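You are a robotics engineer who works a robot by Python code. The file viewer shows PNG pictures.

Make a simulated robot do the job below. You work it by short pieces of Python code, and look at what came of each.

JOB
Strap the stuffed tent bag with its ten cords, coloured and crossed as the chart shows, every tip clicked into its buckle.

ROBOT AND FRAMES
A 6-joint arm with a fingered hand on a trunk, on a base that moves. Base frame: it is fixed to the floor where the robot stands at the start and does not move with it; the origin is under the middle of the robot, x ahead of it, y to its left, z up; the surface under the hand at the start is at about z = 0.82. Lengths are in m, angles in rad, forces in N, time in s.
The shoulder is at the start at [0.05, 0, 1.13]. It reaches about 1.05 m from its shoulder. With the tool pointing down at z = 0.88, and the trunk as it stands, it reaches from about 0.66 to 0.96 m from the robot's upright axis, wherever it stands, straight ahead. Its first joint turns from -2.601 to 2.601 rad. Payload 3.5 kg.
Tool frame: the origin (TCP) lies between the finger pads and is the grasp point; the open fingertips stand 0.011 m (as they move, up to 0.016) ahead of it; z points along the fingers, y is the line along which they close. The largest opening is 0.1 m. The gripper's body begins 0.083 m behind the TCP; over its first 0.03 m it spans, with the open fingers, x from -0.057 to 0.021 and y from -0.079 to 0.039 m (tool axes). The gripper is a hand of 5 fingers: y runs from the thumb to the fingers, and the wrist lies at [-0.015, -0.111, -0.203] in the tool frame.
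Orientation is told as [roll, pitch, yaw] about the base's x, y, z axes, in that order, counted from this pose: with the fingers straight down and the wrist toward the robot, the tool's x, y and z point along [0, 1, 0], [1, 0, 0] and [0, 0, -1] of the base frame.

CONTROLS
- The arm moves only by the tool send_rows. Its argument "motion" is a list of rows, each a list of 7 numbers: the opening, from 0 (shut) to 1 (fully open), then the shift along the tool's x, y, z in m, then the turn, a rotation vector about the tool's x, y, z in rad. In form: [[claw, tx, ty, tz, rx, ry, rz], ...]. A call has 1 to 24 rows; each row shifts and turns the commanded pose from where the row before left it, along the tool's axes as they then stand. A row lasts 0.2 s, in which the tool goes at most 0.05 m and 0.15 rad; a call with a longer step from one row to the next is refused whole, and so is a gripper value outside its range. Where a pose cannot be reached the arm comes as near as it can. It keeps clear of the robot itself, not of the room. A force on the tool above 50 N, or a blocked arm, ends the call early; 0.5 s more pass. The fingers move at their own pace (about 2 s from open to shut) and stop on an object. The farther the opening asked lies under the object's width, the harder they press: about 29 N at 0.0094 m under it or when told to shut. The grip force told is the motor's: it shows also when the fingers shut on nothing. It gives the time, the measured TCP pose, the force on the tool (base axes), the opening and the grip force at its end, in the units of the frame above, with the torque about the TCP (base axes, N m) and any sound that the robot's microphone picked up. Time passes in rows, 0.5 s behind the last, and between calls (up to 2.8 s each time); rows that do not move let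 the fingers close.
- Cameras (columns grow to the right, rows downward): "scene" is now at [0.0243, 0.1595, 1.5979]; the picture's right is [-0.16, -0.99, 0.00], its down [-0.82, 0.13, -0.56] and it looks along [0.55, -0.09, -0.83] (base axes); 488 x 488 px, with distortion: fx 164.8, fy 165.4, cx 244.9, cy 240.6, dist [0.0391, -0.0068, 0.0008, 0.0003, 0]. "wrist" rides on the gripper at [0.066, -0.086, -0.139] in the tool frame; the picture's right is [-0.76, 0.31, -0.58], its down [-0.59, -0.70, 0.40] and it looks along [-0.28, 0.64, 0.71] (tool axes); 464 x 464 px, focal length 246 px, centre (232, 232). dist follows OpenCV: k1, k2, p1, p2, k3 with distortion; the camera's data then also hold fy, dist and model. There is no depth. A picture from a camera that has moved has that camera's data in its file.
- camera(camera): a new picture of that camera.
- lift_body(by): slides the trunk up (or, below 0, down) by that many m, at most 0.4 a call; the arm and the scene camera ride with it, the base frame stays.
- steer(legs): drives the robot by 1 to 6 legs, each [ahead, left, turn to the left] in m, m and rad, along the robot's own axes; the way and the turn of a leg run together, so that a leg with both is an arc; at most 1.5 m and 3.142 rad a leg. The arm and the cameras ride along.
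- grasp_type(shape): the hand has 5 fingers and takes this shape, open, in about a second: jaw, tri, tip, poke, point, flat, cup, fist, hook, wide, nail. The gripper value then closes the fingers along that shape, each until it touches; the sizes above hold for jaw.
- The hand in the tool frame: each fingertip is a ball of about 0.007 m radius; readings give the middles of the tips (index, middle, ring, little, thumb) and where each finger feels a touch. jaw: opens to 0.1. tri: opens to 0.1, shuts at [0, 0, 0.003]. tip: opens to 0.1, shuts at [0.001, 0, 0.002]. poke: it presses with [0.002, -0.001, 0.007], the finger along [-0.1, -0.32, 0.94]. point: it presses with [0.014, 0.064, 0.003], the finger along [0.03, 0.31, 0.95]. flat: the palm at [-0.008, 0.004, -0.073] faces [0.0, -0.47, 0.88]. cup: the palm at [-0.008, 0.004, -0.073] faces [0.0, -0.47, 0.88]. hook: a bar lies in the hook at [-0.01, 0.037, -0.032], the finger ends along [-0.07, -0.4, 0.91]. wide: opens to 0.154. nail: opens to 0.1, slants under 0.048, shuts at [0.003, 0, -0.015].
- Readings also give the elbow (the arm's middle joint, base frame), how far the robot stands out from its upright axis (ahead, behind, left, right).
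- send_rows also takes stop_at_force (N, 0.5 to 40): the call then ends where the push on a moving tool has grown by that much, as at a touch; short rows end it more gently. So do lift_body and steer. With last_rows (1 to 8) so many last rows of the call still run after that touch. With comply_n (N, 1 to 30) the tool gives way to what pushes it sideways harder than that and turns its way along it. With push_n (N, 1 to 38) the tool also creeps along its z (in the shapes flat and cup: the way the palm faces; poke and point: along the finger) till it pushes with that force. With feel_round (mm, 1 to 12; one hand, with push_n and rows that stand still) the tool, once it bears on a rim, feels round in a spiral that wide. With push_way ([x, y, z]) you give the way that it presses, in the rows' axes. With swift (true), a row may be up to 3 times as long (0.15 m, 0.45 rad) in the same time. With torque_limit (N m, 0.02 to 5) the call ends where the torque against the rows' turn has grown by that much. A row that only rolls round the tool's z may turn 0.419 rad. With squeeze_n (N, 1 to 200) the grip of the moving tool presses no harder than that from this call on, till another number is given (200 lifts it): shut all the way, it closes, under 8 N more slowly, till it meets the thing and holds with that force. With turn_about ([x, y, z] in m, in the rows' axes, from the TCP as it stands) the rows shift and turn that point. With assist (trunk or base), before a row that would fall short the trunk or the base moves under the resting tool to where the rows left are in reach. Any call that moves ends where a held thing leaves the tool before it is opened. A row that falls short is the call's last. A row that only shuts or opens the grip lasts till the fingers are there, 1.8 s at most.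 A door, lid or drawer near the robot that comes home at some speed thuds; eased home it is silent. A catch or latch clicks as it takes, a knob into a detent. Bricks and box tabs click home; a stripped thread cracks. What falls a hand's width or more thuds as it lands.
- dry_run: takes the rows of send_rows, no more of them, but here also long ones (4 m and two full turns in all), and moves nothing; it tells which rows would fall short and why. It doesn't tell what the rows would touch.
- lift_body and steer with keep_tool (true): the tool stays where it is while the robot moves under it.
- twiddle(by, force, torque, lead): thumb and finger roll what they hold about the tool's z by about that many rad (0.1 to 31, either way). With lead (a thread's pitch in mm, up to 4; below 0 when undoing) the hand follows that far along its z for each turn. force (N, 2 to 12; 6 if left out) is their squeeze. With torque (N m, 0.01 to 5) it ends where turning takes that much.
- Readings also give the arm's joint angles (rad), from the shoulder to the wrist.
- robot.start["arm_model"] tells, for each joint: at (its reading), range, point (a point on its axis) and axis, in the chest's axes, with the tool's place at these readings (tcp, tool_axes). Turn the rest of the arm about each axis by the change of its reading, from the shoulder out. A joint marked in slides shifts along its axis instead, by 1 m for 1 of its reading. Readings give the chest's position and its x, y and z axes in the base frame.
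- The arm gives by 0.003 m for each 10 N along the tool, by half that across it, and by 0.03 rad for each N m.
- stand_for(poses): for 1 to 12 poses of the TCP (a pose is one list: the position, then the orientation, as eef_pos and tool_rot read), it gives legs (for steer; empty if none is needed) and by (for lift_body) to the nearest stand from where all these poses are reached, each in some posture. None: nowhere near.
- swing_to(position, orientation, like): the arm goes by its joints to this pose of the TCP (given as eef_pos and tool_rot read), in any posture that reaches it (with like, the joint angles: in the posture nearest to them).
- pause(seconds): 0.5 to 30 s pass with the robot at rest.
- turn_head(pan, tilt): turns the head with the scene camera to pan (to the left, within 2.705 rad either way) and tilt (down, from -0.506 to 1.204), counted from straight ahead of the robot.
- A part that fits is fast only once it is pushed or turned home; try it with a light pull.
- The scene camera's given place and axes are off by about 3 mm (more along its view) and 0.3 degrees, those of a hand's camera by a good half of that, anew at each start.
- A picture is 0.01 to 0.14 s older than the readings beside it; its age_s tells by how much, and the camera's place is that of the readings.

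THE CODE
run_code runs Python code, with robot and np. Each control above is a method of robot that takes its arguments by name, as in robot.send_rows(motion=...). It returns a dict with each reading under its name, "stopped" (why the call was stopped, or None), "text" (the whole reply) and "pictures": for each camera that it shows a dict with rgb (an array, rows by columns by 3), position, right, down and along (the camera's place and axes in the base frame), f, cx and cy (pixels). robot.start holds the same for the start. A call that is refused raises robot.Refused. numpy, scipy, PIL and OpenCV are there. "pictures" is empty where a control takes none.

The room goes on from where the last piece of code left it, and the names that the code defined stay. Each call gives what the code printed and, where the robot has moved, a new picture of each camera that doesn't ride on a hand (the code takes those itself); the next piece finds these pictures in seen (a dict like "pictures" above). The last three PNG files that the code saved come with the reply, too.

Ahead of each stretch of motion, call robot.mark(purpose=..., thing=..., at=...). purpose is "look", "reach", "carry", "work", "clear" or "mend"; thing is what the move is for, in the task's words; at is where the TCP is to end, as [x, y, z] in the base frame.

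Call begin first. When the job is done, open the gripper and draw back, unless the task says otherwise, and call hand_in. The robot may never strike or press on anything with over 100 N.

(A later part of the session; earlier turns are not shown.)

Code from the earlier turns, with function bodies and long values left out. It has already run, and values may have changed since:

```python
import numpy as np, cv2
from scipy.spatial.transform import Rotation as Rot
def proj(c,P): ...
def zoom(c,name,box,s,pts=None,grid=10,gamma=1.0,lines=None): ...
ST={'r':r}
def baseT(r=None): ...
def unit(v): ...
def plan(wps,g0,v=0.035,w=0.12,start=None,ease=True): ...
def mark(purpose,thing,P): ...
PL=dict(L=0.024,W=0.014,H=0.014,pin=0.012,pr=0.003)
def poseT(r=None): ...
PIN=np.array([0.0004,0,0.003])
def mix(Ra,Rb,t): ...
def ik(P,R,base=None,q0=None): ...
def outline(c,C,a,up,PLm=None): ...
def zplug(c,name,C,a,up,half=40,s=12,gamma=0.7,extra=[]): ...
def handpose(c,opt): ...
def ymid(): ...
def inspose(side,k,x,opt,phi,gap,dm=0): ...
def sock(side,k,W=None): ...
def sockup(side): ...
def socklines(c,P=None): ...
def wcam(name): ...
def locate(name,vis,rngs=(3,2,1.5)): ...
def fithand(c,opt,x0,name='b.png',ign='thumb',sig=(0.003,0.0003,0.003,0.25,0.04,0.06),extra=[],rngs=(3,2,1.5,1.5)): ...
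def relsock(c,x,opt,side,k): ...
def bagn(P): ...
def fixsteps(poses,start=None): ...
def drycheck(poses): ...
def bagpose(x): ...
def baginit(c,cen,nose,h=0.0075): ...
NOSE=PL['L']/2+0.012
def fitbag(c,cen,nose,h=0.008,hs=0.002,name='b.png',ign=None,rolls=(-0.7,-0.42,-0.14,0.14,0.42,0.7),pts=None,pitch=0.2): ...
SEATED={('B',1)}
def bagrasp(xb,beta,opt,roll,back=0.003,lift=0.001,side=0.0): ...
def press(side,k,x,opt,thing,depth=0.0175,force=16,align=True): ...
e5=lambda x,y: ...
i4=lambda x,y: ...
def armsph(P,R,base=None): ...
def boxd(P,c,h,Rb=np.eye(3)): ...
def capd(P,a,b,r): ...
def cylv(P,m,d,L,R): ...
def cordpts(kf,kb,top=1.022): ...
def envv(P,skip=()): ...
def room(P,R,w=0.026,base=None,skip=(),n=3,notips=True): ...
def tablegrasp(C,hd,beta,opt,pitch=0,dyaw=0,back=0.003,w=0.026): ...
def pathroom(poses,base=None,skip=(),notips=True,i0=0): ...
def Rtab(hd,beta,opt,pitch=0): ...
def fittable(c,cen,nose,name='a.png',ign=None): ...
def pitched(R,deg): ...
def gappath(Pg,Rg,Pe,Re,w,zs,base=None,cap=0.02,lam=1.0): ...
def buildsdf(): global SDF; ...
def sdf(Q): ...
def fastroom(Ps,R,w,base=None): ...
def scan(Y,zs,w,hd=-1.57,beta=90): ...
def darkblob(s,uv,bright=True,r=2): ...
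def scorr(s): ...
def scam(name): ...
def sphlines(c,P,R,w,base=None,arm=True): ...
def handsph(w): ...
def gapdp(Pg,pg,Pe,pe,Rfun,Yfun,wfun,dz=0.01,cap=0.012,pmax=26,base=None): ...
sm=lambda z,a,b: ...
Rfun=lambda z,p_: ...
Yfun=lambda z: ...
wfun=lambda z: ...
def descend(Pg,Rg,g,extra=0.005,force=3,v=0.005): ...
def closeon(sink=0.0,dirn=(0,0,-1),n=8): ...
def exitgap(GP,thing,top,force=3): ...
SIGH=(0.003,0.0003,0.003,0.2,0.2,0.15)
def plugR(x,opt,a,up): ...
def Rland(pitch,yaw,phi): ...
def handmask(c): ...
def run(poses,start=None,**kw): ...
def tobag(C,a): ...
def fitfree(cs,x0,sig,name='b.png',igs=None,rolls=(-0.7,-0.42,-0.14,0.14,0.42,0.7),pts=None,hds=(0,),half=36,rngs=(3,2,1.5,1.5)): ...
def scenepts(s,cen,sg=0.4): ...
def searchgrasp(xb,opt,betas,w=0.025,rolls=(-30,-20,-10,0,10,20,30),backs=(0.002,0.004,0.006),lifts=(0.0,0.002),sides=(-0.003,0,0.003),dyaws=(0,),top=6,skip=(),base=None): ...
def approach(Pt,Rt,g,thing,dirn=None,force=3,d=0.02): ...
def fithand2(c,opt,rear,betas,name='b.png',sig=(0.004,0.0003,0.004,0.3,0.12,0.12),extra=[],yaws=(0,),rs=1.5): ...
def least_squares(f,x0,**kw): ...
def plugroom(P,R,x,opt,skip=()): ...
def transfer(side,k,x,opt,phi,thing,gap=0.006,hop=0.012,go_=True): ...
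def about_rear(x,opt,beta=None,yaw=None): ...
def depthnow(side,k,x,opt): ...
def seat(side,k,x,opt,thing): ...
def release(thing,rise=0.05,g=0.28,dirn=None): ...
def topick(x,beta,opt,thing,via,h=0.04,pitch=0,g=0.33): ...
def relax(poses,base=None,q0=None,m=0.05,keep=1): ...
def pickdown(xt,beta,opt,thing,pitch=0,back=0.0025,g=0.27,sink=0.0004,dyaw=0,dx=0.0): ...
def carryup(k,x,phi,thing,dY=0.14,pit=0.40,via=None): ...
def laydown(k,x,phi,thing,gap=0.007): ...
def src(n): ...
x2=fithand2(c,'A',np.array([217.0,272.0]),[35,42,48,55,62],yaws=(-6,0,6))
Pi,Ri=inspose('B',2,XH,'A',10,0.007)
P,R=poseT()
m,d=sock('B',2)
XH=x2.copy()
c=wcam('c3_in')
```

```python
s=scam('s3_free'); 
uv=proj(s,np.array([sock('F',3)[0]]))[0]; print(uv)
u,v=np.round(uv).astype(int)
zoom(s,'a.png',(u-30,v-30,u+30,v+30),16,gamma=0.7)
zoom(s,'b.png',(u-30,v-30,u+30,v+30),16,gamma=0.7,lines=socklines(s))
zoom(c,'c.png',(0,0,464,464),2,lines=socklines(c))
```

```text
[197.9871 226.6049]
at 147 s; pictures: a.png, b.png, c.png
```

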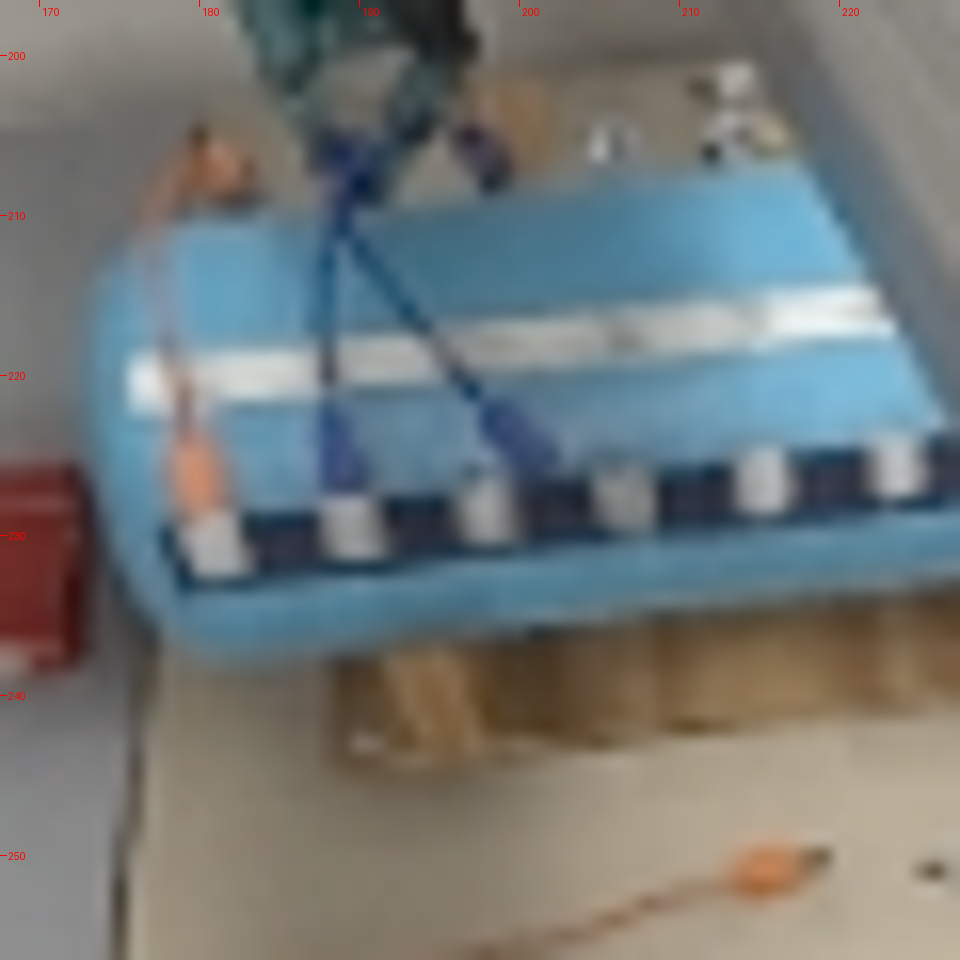

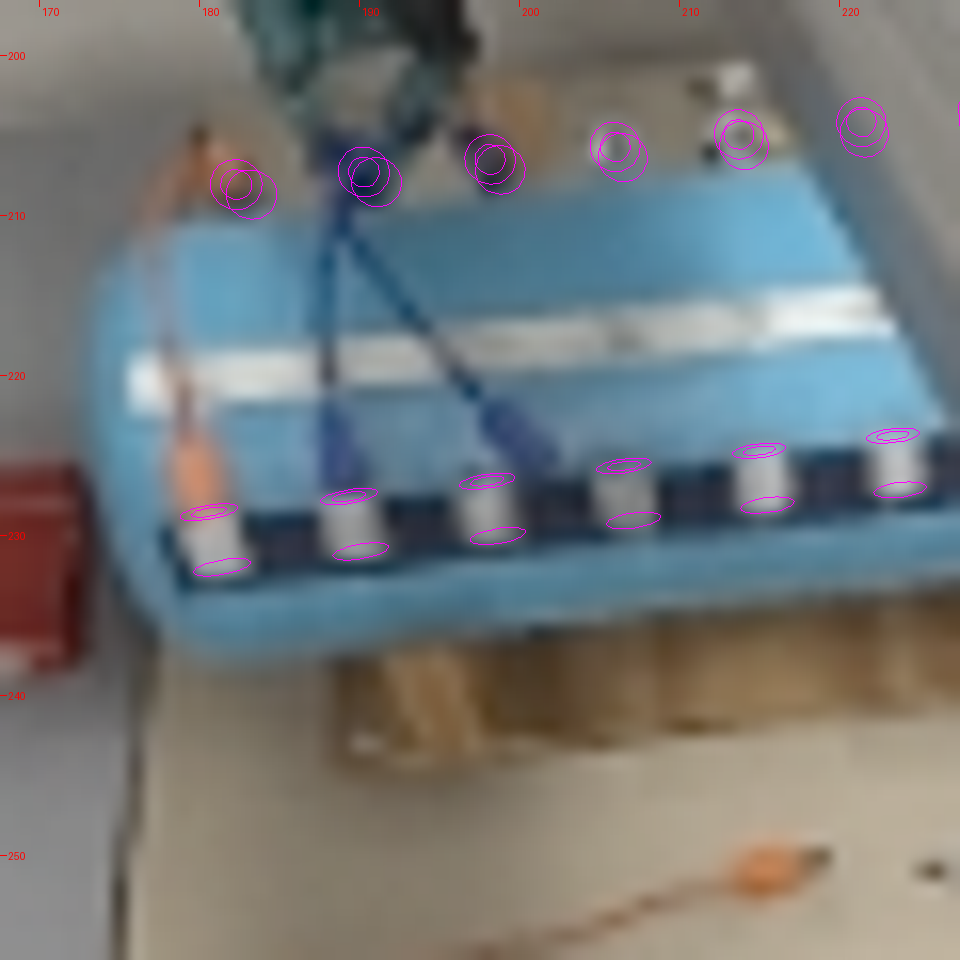

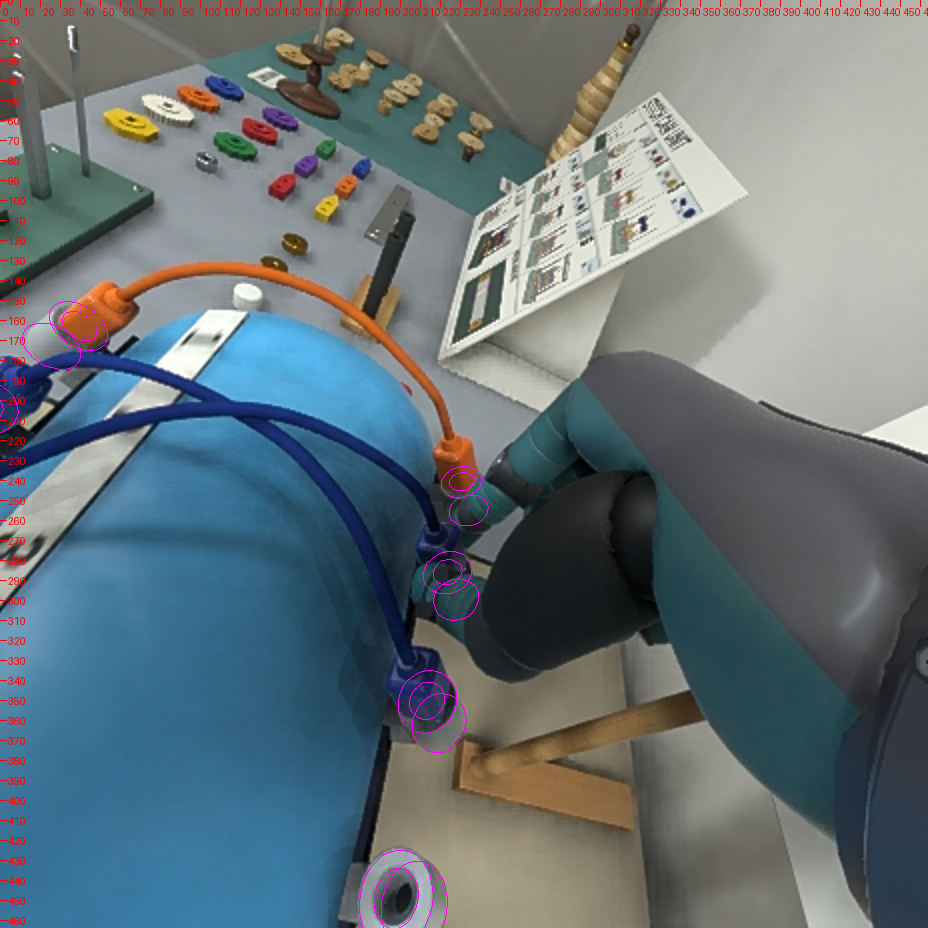

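```python
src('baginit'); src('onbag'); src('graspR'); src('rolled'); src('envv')
xb=baginit(s,(200.0,223.6),(202.6,226.2),0.008); C,a,up=bagpose(xb); print(xb,C,a,up)
print(baseT())
```

```text
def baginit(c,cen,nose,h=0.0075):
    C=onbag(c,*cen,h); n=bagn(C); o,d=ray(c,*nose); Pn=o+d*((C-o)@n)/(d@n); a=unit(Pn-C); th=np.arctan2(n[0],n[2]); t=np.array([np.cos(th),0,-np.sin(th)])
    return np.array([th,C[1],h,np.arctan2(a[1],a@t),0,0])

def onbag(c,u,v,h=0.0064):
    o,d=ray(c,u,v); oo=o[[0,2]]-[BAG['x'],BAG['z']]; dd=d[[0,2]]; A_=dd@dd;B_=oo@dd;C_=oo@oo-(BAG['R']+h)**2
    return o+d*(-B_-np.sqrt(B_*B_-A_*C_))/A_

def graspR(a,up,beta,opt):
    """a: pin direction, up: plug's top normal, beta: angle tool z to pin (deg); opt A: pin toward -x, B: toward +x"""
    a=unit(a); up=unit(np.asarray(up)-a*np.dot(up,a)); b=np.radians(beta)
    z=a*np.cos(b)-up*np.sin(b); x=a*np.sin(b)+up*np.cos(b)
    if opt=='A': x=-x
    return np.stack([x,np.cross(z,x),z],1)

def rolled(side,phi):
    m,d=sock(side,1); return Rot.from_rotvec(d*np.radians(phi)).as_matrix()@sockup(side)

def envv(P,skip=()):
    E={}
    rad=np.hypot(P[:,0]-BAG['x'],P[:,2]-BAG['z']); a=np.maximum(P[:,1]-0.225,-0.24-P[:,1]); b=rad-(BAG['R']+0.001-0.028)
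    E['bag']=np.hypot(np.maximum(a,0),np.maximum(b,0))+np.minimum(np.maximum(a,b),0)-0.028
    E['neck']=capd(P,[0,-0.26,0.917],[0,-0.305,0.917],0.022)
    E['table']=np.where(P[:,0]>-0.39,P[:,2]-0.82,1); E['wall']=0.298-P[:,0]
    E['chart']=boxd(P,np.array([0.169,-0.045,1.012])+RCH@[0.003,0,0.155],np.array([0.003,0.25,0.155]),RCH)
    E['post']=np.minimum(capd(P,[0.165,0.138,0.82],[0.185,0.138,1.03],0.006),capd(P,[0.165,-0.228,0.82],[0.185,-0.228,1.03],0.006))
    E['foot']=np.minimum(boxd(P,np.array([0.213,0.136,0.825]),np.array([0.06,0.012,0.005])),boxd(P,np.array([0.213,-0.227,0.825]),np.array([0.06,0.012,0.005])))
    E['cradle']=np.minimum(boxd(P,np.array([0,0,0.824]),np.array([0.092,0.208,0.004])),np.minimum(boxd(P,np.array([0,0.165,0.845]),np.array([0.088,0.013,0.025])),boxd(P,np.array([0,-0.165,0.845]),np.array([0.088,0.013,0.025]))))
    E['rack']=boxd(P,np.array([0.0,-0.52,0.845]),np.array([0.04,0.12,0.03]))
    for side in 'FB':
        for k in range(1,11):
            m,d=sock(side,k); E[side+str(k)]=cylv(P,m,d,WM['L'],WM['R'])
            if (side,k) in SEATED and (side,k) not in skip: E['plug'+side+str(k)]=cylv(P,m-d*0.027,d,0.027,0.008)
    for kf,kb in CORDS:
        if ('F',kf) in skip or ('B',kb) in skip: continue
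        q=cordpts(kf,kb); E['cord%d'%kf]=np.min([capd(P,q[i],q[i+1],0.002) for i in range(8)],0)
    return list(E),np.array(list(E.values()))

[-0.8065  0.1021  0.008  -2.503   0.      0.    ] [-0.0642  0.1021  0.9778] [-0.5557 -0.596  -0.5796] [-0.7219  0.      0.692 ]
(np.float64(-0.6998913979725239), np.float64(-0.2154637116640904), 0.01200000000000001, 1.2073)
at 147 s; pictures: none, as the robot has not moved
```

```python
out=searchgrasp(xb,'B',[60,68,76,84],w=0.026,dyaws=(0,),top=8)
for phi in (-20,-10,0,10,20):
    xg=np.array([0.002,0.001,0.004,np.radians(68),0,0]); Pi,Ri=inspose('F',3,xg,'B',phi,0.006); Pe,_=inspose('F',3,xg,'B',phi,-0.016)
    print(phi,Pi,Ri[:,2].round(2),ik(Pi,Ri)[0].round(2),ik(Pi,Ri)[1],ik(Pe,Ri)[0].round(2),room(Pe,Ri,0.012,skip=(('F',3),))[:2])
```

```text
(np.float64(-1.52), 68, 0, 0, 0, 0.006, 0.002, -0.003, 0.0001, 'index', 'bag') [-0.46  1.58  0.    0.14  0.22 -1.33 -1.76]
(np.float64(-1.58), 84, 0, 0, 0, 0.004, 0.002, -0.003, -0.0004, 'index', 'F3') [-0.45  1.54  0.    0.09  0.3  -1.09 -1.98]
(np.float64(-1.66), 76, 0, 0, 0, 0.006, 0.002, -0.003, -0.0, 'index', 'bag') [-0.46  1.57  0.    0.11  0.25 -1.21 -1.86]
(np.float64(-1.75), 84, 0, 0, 0, 0.006, 0.002, -0.003, -0.0001, 'index', 'bag') [-0.45  1.55  0.    0.09  0.3  -1.09 -1.98]
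(np.float64(-1.84), 76, 0, 0, 0, 0.004, 0.002, -0.003, -0.0007, 'index', 'F3') [-0.46  1.56  0.    0.11  0.25 -1.21 -1.86]
(np.float64(-1.91), 84, 0, 0, 0, 0.006, 0.002, 0, -0.0006, 'index', 'F3') [-0.45  1.54  0.    0.09  0.3  -1.09 -1.98]
(np.float64(-2.08), 68, 0, 0, 0, 0.004, 0.002, -0.003, -0.0009, 'index', 'F3') [-0.46  1.58  0.    0.14  0.22 -1.33 -1.76]
(np.float64(-2.19), 76, 0, 0, 0, 0.006, 0.002, 0, -0.0008, 'index', 'F3') [-0.46  1.56  0.    0.11  0.25 -1.21 -1.86]
-20 [-0.0616  0.1124  0.9995] [ 0.5   0.32 -0.8 ] [-0.28  1.47  0.    0.08  0.99 -1.03 -2.07] True [-0.29  1.43  0.    0.07  1.   -1.01 -2.1 ] [(-0.001, 'thumb', 'bag'), (0.002, 'index', 'F3')]
-10 [-0.0618  0.1129  0.9997] [ 0.54  0.16 -0.83] [-0.34  1.49  0.    0.06  0.79 -0.9  -1.85] True [-0.35  1.46  0.    0.05  0.81 -0.87 -1.88] [(0.002, 'thumb', 'bag'), (0.002, 'index', 'F3')]
0 [-0.062   0.1134  0.9998] [ 0.55  0.   -0.83] [-0.41  1.51  0.    0.06  0.53 -0.82 -1.58] True [-0.42  1.48  0.    0.05  0.54 -0.78 -1.59] [(0.002, 'index', 'F3'), (0.003, 'thumb', 'F3')]
10 [-0.0621  0.1139  0.9999] [ 0.54 -0.16 -0.83] [-0.48  1.53  0.    0.06  0.24 -0.79 -1.27] True [-0.49  1.5   0.    0.05  0.24 -0.76 -1.27] [(0.002, 'index', 'F3'), (0.003, 'thumb', 'F3')]
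20 [-0.0621  0.1145  0.9999] [ 0.5  -0.32 -0.8 ] [-0.54  1.54  0.    0.07 -0.05 -0.84 -0.97] True [-0.55  1.51  0.    0.06 -0.06 -0.8  -0.95] [(0.001, 'index', 'bag'), (0.002, 'index', 'F3')]
at 147 s; pictures: none, as the robot has not moved
```

```python
def leave_to(wps,thing_rel,thing,Pend,g=0.28,rise=0.035,dirn=None,v=0.03,w=0.125,go=True,purpose='reach'):
    """open, draw back, and flow on to the waypoints; marks are set for both stretches"""
    P0,Rc=poseT(); st=ST['cmd'] or (P0,Rc); dirn=unit(-Rc[:,2]+[0,0,0.6]) if dirn is None else unit(dirn)
    P1=P0+dirn*rise
    body=fixsteps(relax(plan([(P1,Rc,g)]+wps,g,v=v,w=w,start=(P0,Rc))))
    pathroom(body,i0=2)
    if not drycheck(body) or not go: return body
    mark('clear',thing_rel,P1); r=run([(st[0],st[1],g)],start=st)
    mark(purpose,thing,Pend); return run(body,start=st)
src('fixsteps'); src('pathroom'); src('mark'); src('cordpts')
Pg,Rg=bagrasp(xb,72,'B',-5,0.004,0.001); dirn=unit(-Rg[:,2]+bagn(Pg)); Pp=Pg+dirn*0.04; P0,Rc=poseT()
print(Pp,Rot.from_matrix(Rc.T@Rg).magnitude())
wps=[([0.03,0.135,1.085],mix(Rc,Rg,0.35),0.3),([-0.05,0.112,1.065],mix(Rc,Rg,0.85),0.3),(Pp,Rg,0.3)]
b=leave_to(wps,'blue cord','blue cord',Pg,go=False)
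```

```text
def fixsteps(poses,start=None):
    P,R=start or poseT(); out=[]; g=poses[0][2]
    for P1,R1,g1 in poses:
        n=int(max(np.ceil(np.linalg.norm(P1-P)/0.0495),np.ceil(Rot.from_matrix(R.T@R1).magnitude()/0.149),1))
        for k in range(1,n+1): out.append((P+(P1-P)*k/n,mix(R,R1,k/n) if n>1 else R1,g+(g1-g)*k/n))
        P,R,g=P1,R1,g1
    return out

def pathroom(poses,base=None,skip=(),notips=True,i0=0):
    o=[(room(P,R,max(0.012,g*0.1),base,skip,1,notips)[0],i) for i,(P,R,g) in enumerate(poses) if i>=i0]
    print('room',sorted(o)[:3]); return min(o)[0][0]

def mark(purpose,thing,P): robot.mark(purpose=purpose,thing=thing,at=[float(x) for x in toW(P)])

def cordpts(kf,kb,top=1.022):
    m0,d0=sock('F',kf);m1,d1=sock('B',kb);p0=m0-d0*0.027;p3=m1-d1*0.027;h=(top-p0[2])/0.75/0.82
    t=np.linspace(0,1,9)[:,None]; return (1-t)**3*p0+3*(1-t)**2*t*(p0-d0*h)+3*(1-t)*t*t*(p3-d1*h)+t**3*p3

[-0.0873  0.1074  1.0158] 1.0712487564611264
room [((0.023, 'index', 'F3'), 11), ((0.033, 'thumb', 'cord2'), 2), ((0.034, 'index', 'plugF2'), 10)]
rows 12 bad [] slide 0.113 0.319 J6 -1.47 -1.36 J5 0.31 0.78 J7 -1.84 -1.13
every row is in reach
at 147 s; pictures: scene
```

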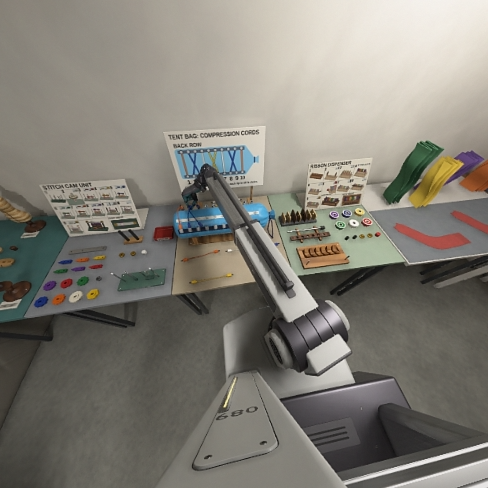

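```python
r=leave_to(wps,'blue cord','blue cord',Pg)
c=wcam('c3_pre'); zoom(c,'a.png',(0,0,464,464),2,lines=socklines(c)+outline(c,*bagpose(xb)))
```

```text
room [((0.023, 'index', 'F3'), 11), ((0.033, 'thumb', 'cord2'), 2), ((0.034, 'index', 'plugF2'), 10)]
rows 12 bad [] slide 0.113 0.319 J6 -1.47 -1.36 J5 0.31 0.78 J7 -1.84 -1.13
every row is in reach
  >> mean force: [-0.76, 1.88, 0.64]
  >> touch: [-, -, -, -, [-0.0007, -0.0445, -0.0169]]
t 150.1 P [0.073  0.1593 0.9832] z [-0.2   0.14 -0.97] y [0.16 0.98 0.11] F(T) [0.7 6.9 0.3] w 0.0277 gf 0.1 q [-0.28, 1.52, 0.0, 0.32, 0.78, -1.39, -1.14]
t 153.0 P [-0.0876  0.1079  1.016 ] z [ 0.47 -0.12 -0.87] y [-0.48  0.8  -0.37] F(T) [-0.2  0.3 -0.5] w 0.0275 gf 0.1 q [-0.45, 1.62, 0.0, 0.12, 0.32, -1.36, -1.85]
c3_pre camTCP [-0.0884  0.1093  1.0164] minus reading [-0.0008  0.0014  0.0004] [-0.001   0.0013  0.0019]
at 153 s; pictures: scene, a.png
```

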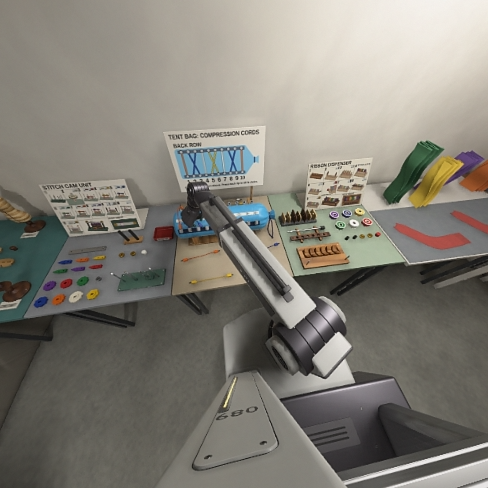

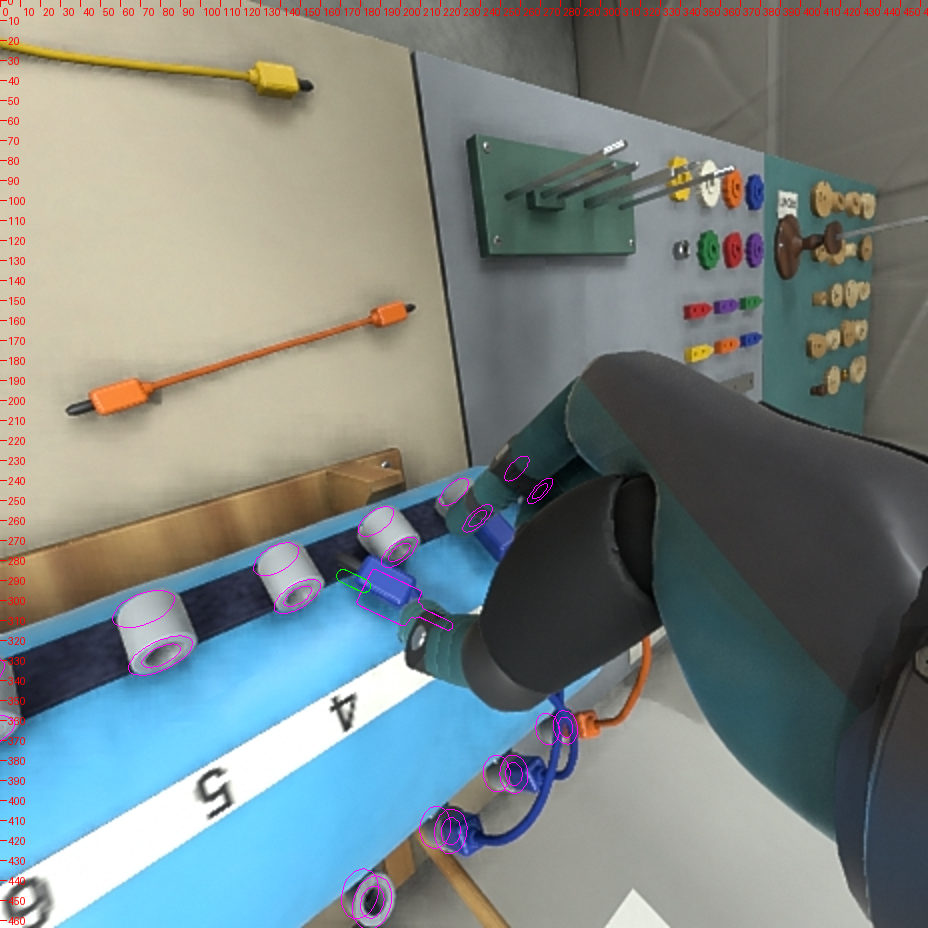

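```python
c=locate('c3_pre',['F3','F4','F5','B4'])
s2=scam('s3_pre')
zoom(c,'c.png',(150,250,230,330),12,gamma=0.7)
xb=fitbag(c,(194,290),(170,278),h=0.009,hs=0.003,pts=scenepts(s,np.array([200.0,223.6]),0.6),pitch=0.25)
```

```text
locate [ 0.0002 -0.0009 -0.     -0.0006 -0.0001 -0.0015] n 121 med 0.17
 roll0 -0.7 -> [-0.8731  0.1019  0.0113 -2.6322 -0.0236 -0.4085] 17.9 52
 roll0 -0.42 -> [-0.8735  0.1019  0.0111 -2.6296 -0.0271 -0.3828] 3.6 50
 roll0 -0.14 -> [-0.8729  0.1018  0.0112 -2.6171 -0.0156 -0.3776] 5.0 54
 roll0 0.14 -> [-0.8729  0.1018  0.0112 -2.6164 -0.0156 -0.3772] 4.9 54
 roll0 0.42 -> [-0.8712  0.1014  0.0124 -2.5765  0.0591 -0.7107] 4.6 55
 roll0 0.7 -> [-0.8712  0.1014  0.0124 -2.5777  0.0578 -0.7106] 4.5 55
efit [-0.871   0.1014  0.0124 -2.5773  0.0571 -0.7098] +- [0.0078 0.0008 0.0017 0.029  0.0478 0.0241] cost 4.6 n 56
C [-0.0713  0.1014  0.9764] a [-0.587  -0.5339 -0.6086] up [-0.3313 -0.5275  0.7823] deg [ -49.9 -147.7    3.3  -40.7] h 0.0124
at 153 s; pictures: c.png, b.png
```

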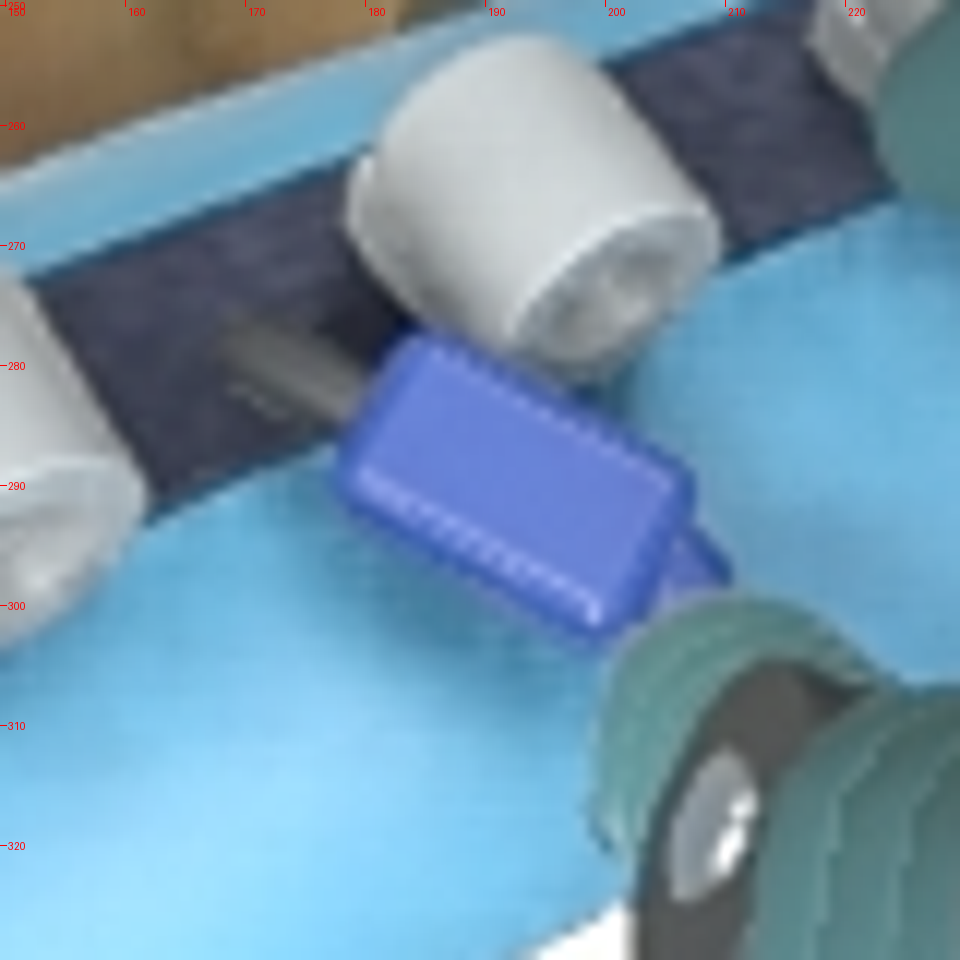

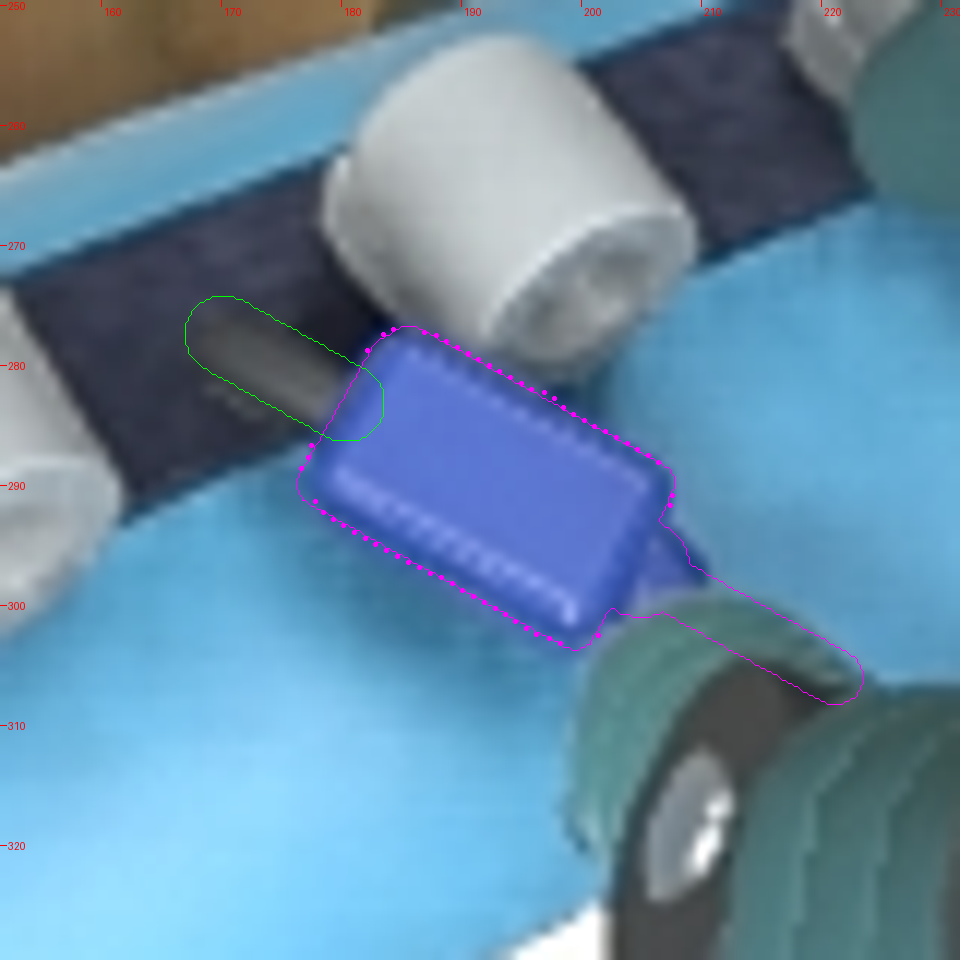

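```python
xb=np.array([-0.8729,0.1018,0.0112,-2.617,-0.0156,-0.3776]); print(bagpose(xb))
out=searchgrasp(xb,'B',[60,68,76],w=0.024,rolls=(-30,-22,-15,-8,0),backs=(0.003,0.004,0.005,0.006,0.007),lifts=(0,0.001,0.002),sides=(-0.004,-0.003,-0.0015,0),dyaws=(-8,0,8),top=10)
```

```text
(array([-0.0705,  0.1018,  0.9755]), array([-0.5442, -0.5008, -0.6731]), array([-0.6015, -0.3264,  0.7291]))
(np.float64(-1.59), 76, -8, 0, 22, 0.007, 0.001, -0.004, 0.0014, 'index', 'F3') [-0.43  1.53  0.    0.07  0.36 -0.98 -1.78]
(np.float64(-1.62), 76, -8, 0, 22, 0.007, 0, -0.004, 0.0011, 'index', 'bag') [-0.43  1.53  0.    0.07  0.36 -0.98 -1.78]
(np.float64(-1.66), 68, -8, 0, 22, 0.007, 0, -0.004, 0.0011, 'index', 'F3') [-0.43  1.55  0.    0.1   0.34 -1.12 -1.68]
(np.float64(-1.76), 76, -8, 0, 22, 0.007, 0, -0.003, 0.0009, 'index', 'F3') [-0.44  1.53  0.    0.07  0.36 -0.98 -1.78]
(np.float64(-1.81), 76, -8, 0, 22, 0.007, 0.002, -0.004, 0.0015, 'index', 'F3') [-0.44  1.53  0.    0.07  0.36 -0.98 -1.78]
(np.float64(-1.88), 68, -8, 0, 22, 0.007, 0.001, -0.004, 0.0011, 'index', 'F3') [-0.43  1.55  0.    0.1   0.34 -1.12 -1.68]
(np.float64(-1.93), 60, -8, 0, 22, 0.007, 0, -0.004, 0.0008, 'index', 'F3') [-0.43  1.57  0.    0.12  0.33 -1.24 -1.59]
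(np.float64(-1.98), 76, -8, 0, 22, 0.006, 0, -0.004, 0.0005, 'index', 'F3') [-0.43  1.53  0.    0.07  0.36 -0.98 -1.78]
(np.float64(-1.98), 76, -8, 0, 22, 0.007, 0.001, -0.003, 0.0009, 'index', 'F3') [-0.44  1.53  0.    0.07  0.36 -0.98 -1.78]
(np.float64(-2.06), 68, -8, 0, 22, 0.007, 0, -0.003, 0.0006, 'index', 'F3') [-0.43  1.55  0.    0.1   0.34 -1.11 -1.68]
at 153 s; pictures: none, as the robot has not moved
```

```python
out=searchgrasp(xb,'B',[68],w=0.024,rolls=(-3,),backs=(0.0055,),lifts=(0.0005,),sides=(-0.0035,),dyaws=(-6,),top=1)
Pt,Rt=out[0][-2:]
r=approach(Pt,Rt,0.24,'blue cord')
c=wcam('c3_at'); P,R=poseT(); print('plug in tool',R.T@(bagpose(xb)[0]-P))
zplug(c,'a.png',*bagpose(xb),extra=socklines(c))
```

```text
(np.float64(-3.23), 68, -6, -3, 19, 0.0055, 0.0005, -0.0035, -0.001, 'index', 'F3') [-0.42  1.55  0.    0.1   0.38 -1.16 -1.75]
[(0.006, 'index', 'F3'), (0.003, 'index', 'F3'), (0.002, 'index', 'F3'), (0.0, 'index', 'F3'), (-0.001, 'index', 'F3')]
rows 9 bad [] slide 0.091 0.109 J6 -1.33 -1.16 J5 0.33 0.38 J7 -1.82 -1.73
every row is in reach
  >> touch: [[0.005, 0.0225, 0.0071], -, -, -, -]
t 155.3 P [-0.0676  0.1001  0.9831] z [ 0.49 -0.1  -0.86] y [-0.3   0.91 -0.28] F(T) [0.6 0.1 0.5] w 0.0227 gf 0.1 q [-0.41, 1.55, 0.0, 0.1, 0.38, -1.16, -1.76]
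[[-0.0001, 0.0192, 0.0038], [-0.0098, -0.0124, -0.0322], [-0.023, -0.0168, -0.041], [-0.0334, -0.0154, -0.0486], [0.0012, -0.0193, 0.0026]]
c3_at camTCP [-0.0678  0.1023  0.9822] minus reading [-0.0002  0.0022 -0.0009] [ 0.002   0.0015 -0.0007]
plug in tool [0.0052 0.0022 0.0046]
at 155 s; pictures: scene, a.png
```

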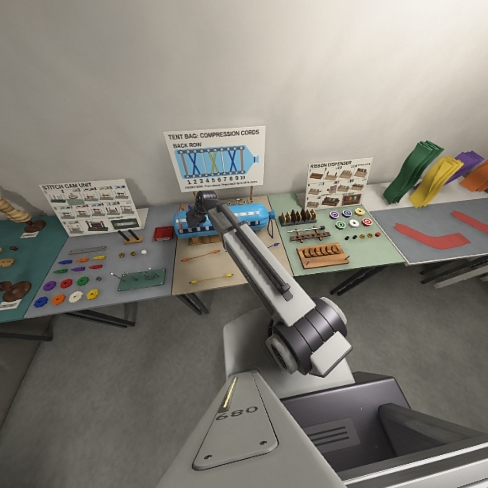

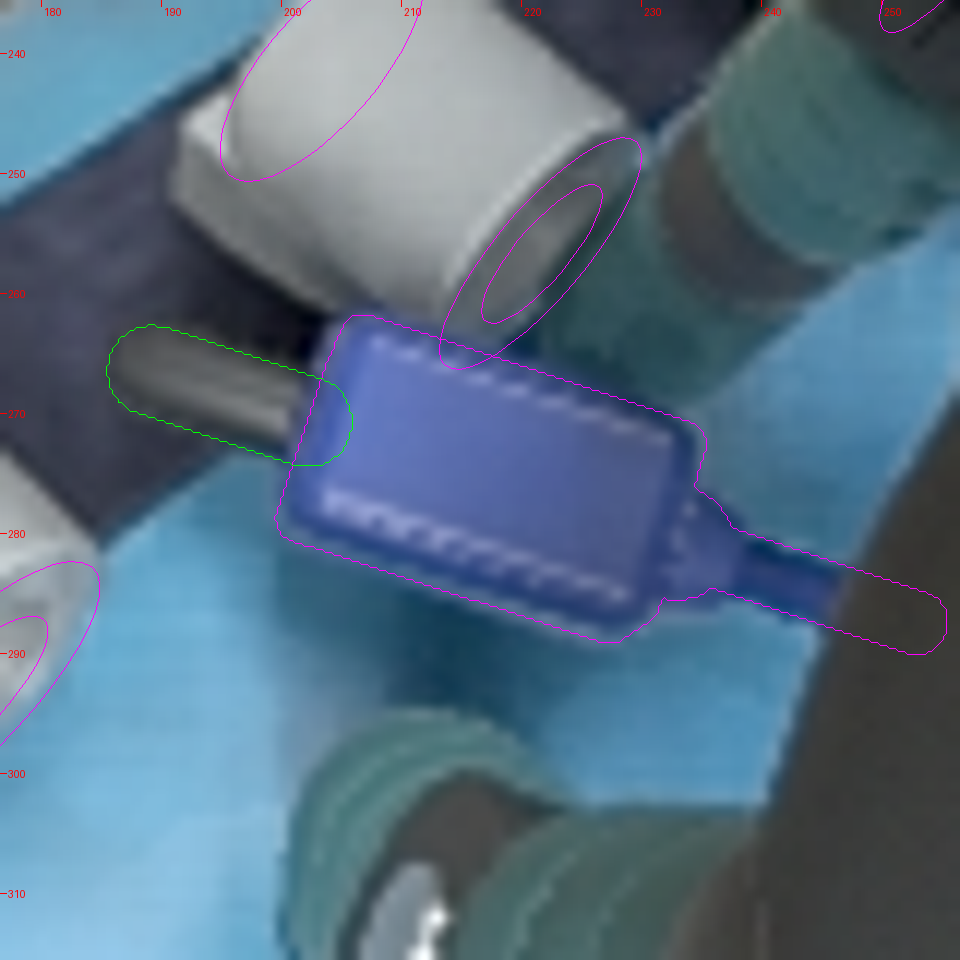

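```python
r=closeon(n=6)
c=wcam('c3_held'); c=locate('c3_held',['F4','F5'])
x0=np.array([0.0052,0.001,0.0046,np.radians(68),0,0])
XH=fithand(c,'B',x0,sig=SIGH,ign=handmask(c),extra=socklines(c)); relsock(c,XH,'B','F',3)
```

```text
>> mean force: [-0.09, 0.14, -0.13]
  >> touch: [[0.0008, 0.0098, 0.0029], -, -, -, [0.001, -0.0045, 0.0018]]
t 157.3 P [-0.0679  0.1003  0.9831] z [ 0.49 -0.1  -0.86] y [-0.3   0.91 -0.28] F(T) [ 0.2 -0.8  0.7] w 0.0113 gf 29.1 q [-0.41, 1.55, 0.0, 0.1, 0.38, -1.16, -1.76]
[[0.0018, 0.0131, 0.0026], [-0.0087, -0.0156, -0.0469], [-0.0236, -0.02, -0.054], [-0.0317, -0.017, -0.0623], [0.0009, -0.0092, 0.0003]]
c3_held camTCP [-0.0681  0.1025  0.9823] minus reading [-0.0003  0.0022 -0.0008] [ 0.0012  0.0014 -0.0002]
locate [ 0.0004 -0.0004  0.0004 -0.0001 -0.0004 -0.0003] n 50 med 0.12
efit [ 0.0046  0.0024  0.0057  1.1525  0.0705 -0.0132] +- [0.0002 0.0003 0.0005 0.0684 0.0425 0.039 ] cost 15.7 n 53
angles [66.0361  4.0397 -0.7587] nose(tool) [0.0261 0.0007 0.0152]
nose: depth 0.0124 radial -0.0044 lateral(Y) -0.0236; axis err radial 1.6 lateral -26.8 deg
at 157 s; pictures: scene, b.png
```

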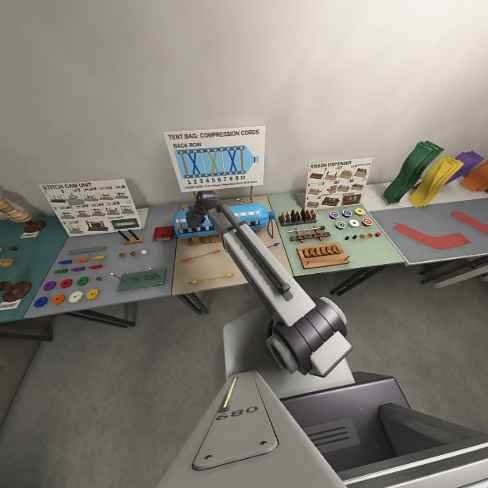

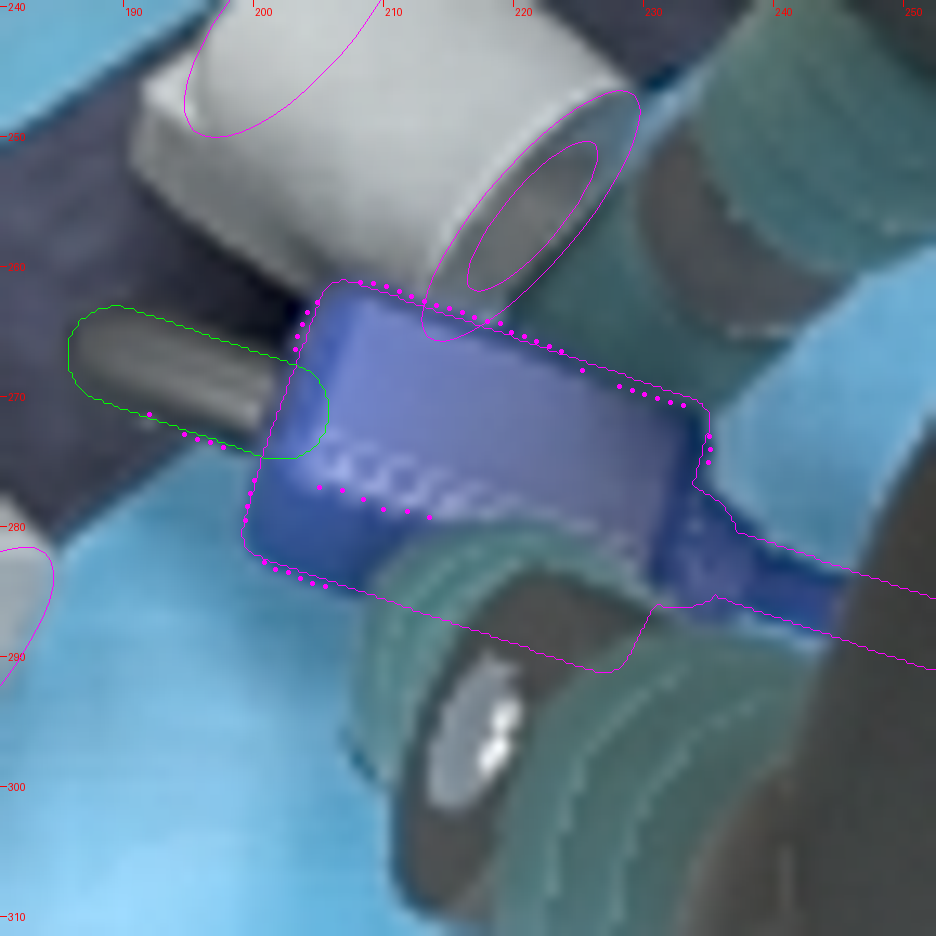

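```python
r=transfer('F',3,XH,'B',-3,'blue cord')
c=wcam('c3_F'); c=locate('c3_F',['F4','F5'])
XH=fithand(c,'B',XH,sig=SIGH,ign=handmask(c),extra=socklines(c)); relsock(c,XH,'B','F',3)
```

```text
[(0.0041, 'bag'), (0.0086, 'bag'), (0.0114, 'bag'), (0.0126, 'F3'), (0.0124, 'F3'), (0.0121, 'F3'), (0.012, 'F3'), (0.011, 'F3'), (0.006, 'F3')]
room [((0.004, 'thumb', 'bag'), 0), ((0.009, 'index', 'bag'), 1), ((0.01, 'thumb', 'bag'), 8)]
rows 9 bad [] slide 0.056 0.103 J6 -1.15 -0.83 J5 0.38 0.65 J7 -1.74 -1.61
every row is in reach
  >> touch: [[0.0007, 0.0103, 0.0032], -, -, -, [0.0009, -0.0037, 0.0008]]
t 159.4 P [-0.0591  0.1112  1.0033] z [ 0.52  0.07 -0.85] y [0.01 1.   0.08] F(T) [-0.3  0.2 -0.2] w 0.0108 gf 29.3 q [-0.37, 1.51, 0.0, 0.06, 0.65, -0.84, -1.62]
c3_F camTCP [-0.0608  0.1132  1.0031] minus reading [-0.0018  0.0021 -0.0002] [0.0013 0.0012 0.0006]
locate [ 0.0006 -0.001   0.0003 -0.0003 -0.0003 -0.0006] n 41 med 0.21
efit [0.0041 0.0031 0.0072 1.2604 0.1288 0.0127] +- [0.0002 0.0003 0.0005 0.0589 0.0348 0.0384] cost 9.3 n 58
angles [72.2153  7.3786  0.7266] nose(tool) [0.0263 0.0001 0.0143]
nose: depth -0.0071 radial 0.0012 lateral(Y) 0.0001; axis err radial 6.1 lateral -3.6 deg
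at 159 s; pictures: scene, b.png
```

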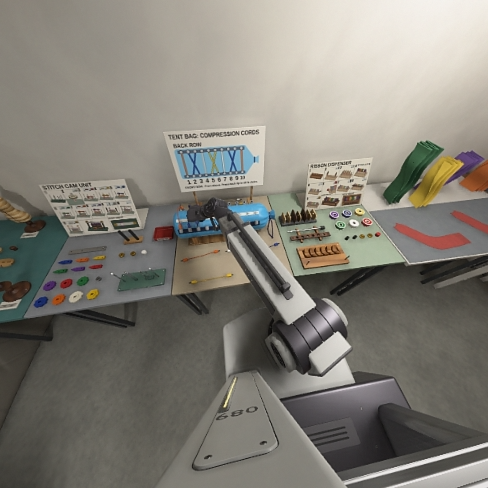

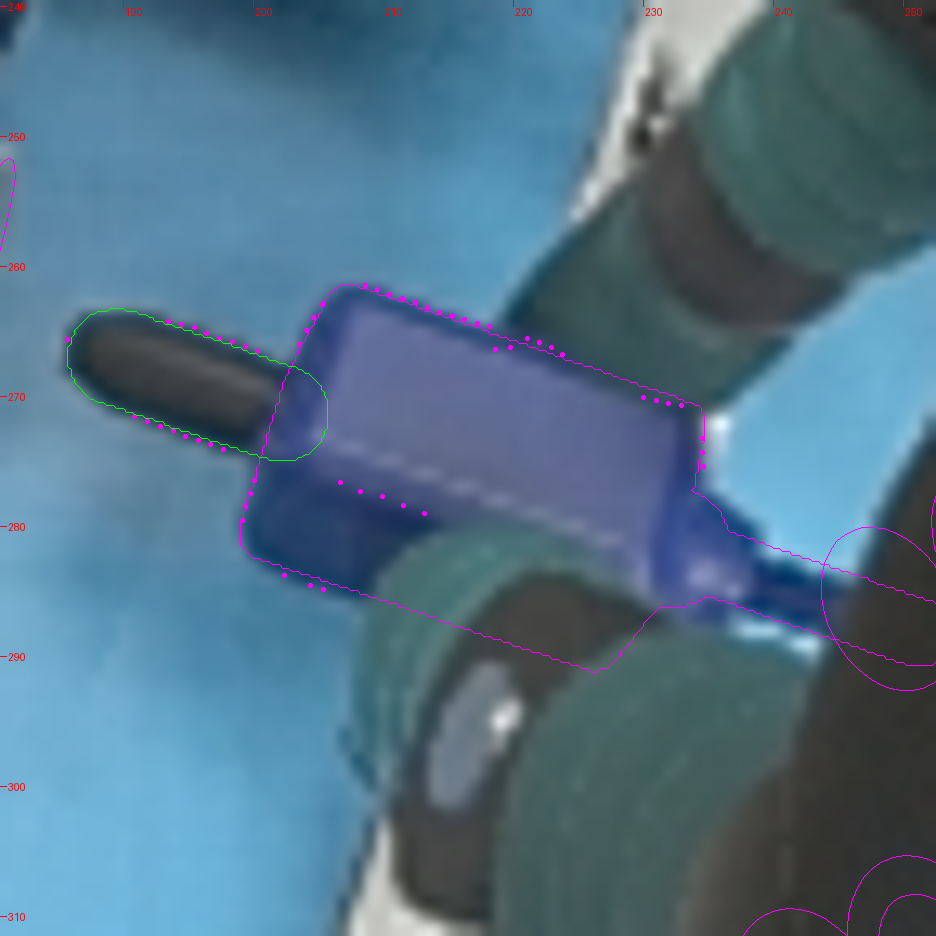

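```python
XH=np.array([0.0043,0.0028,0.0065,np.radians(69),np.radians(5.5),0])
r=press('F',3,XH,'B','blue cord',align=False); print(depthnow('F',3,XH,'B'))
if 'snap' in str(r.get('heard')): SEATED.add(('F',3))
c=wcam('c3_Fin'); zoom(c,'a.png',(0,0,464,464),2)
```

```text
rows 12 bad [] slide 0.046 0.055 J6 -0.83 -0.8 J5 0.65 0.67 J7 -1.64 -1.62
  >> touch: [[-0.0005, 0.01, 0.0027], -, -, -, [-0.002, -0.0037, 0.0011]]
  >> heard: snap
t 162.2 P [-0.0726  0.1113  0.9865] z [ 0.53  0.07 -0.85] y [0.01 1.   0.09] F(T) [6.2 2.1 9.6] w 0.011 gf 28.8 q [-0.38, 1.48, 0.0, 0.05, 0.67, -0.8, -1.65]
0.013920243461477078
c3_Fin camTCP [-0.0717  0.113   0.9855] minus reading [ 0.0009  0.0017 -0.001 ] [-0.0014  0.0015  0.0026]
at 162 s; pictures: scene, a.png
```

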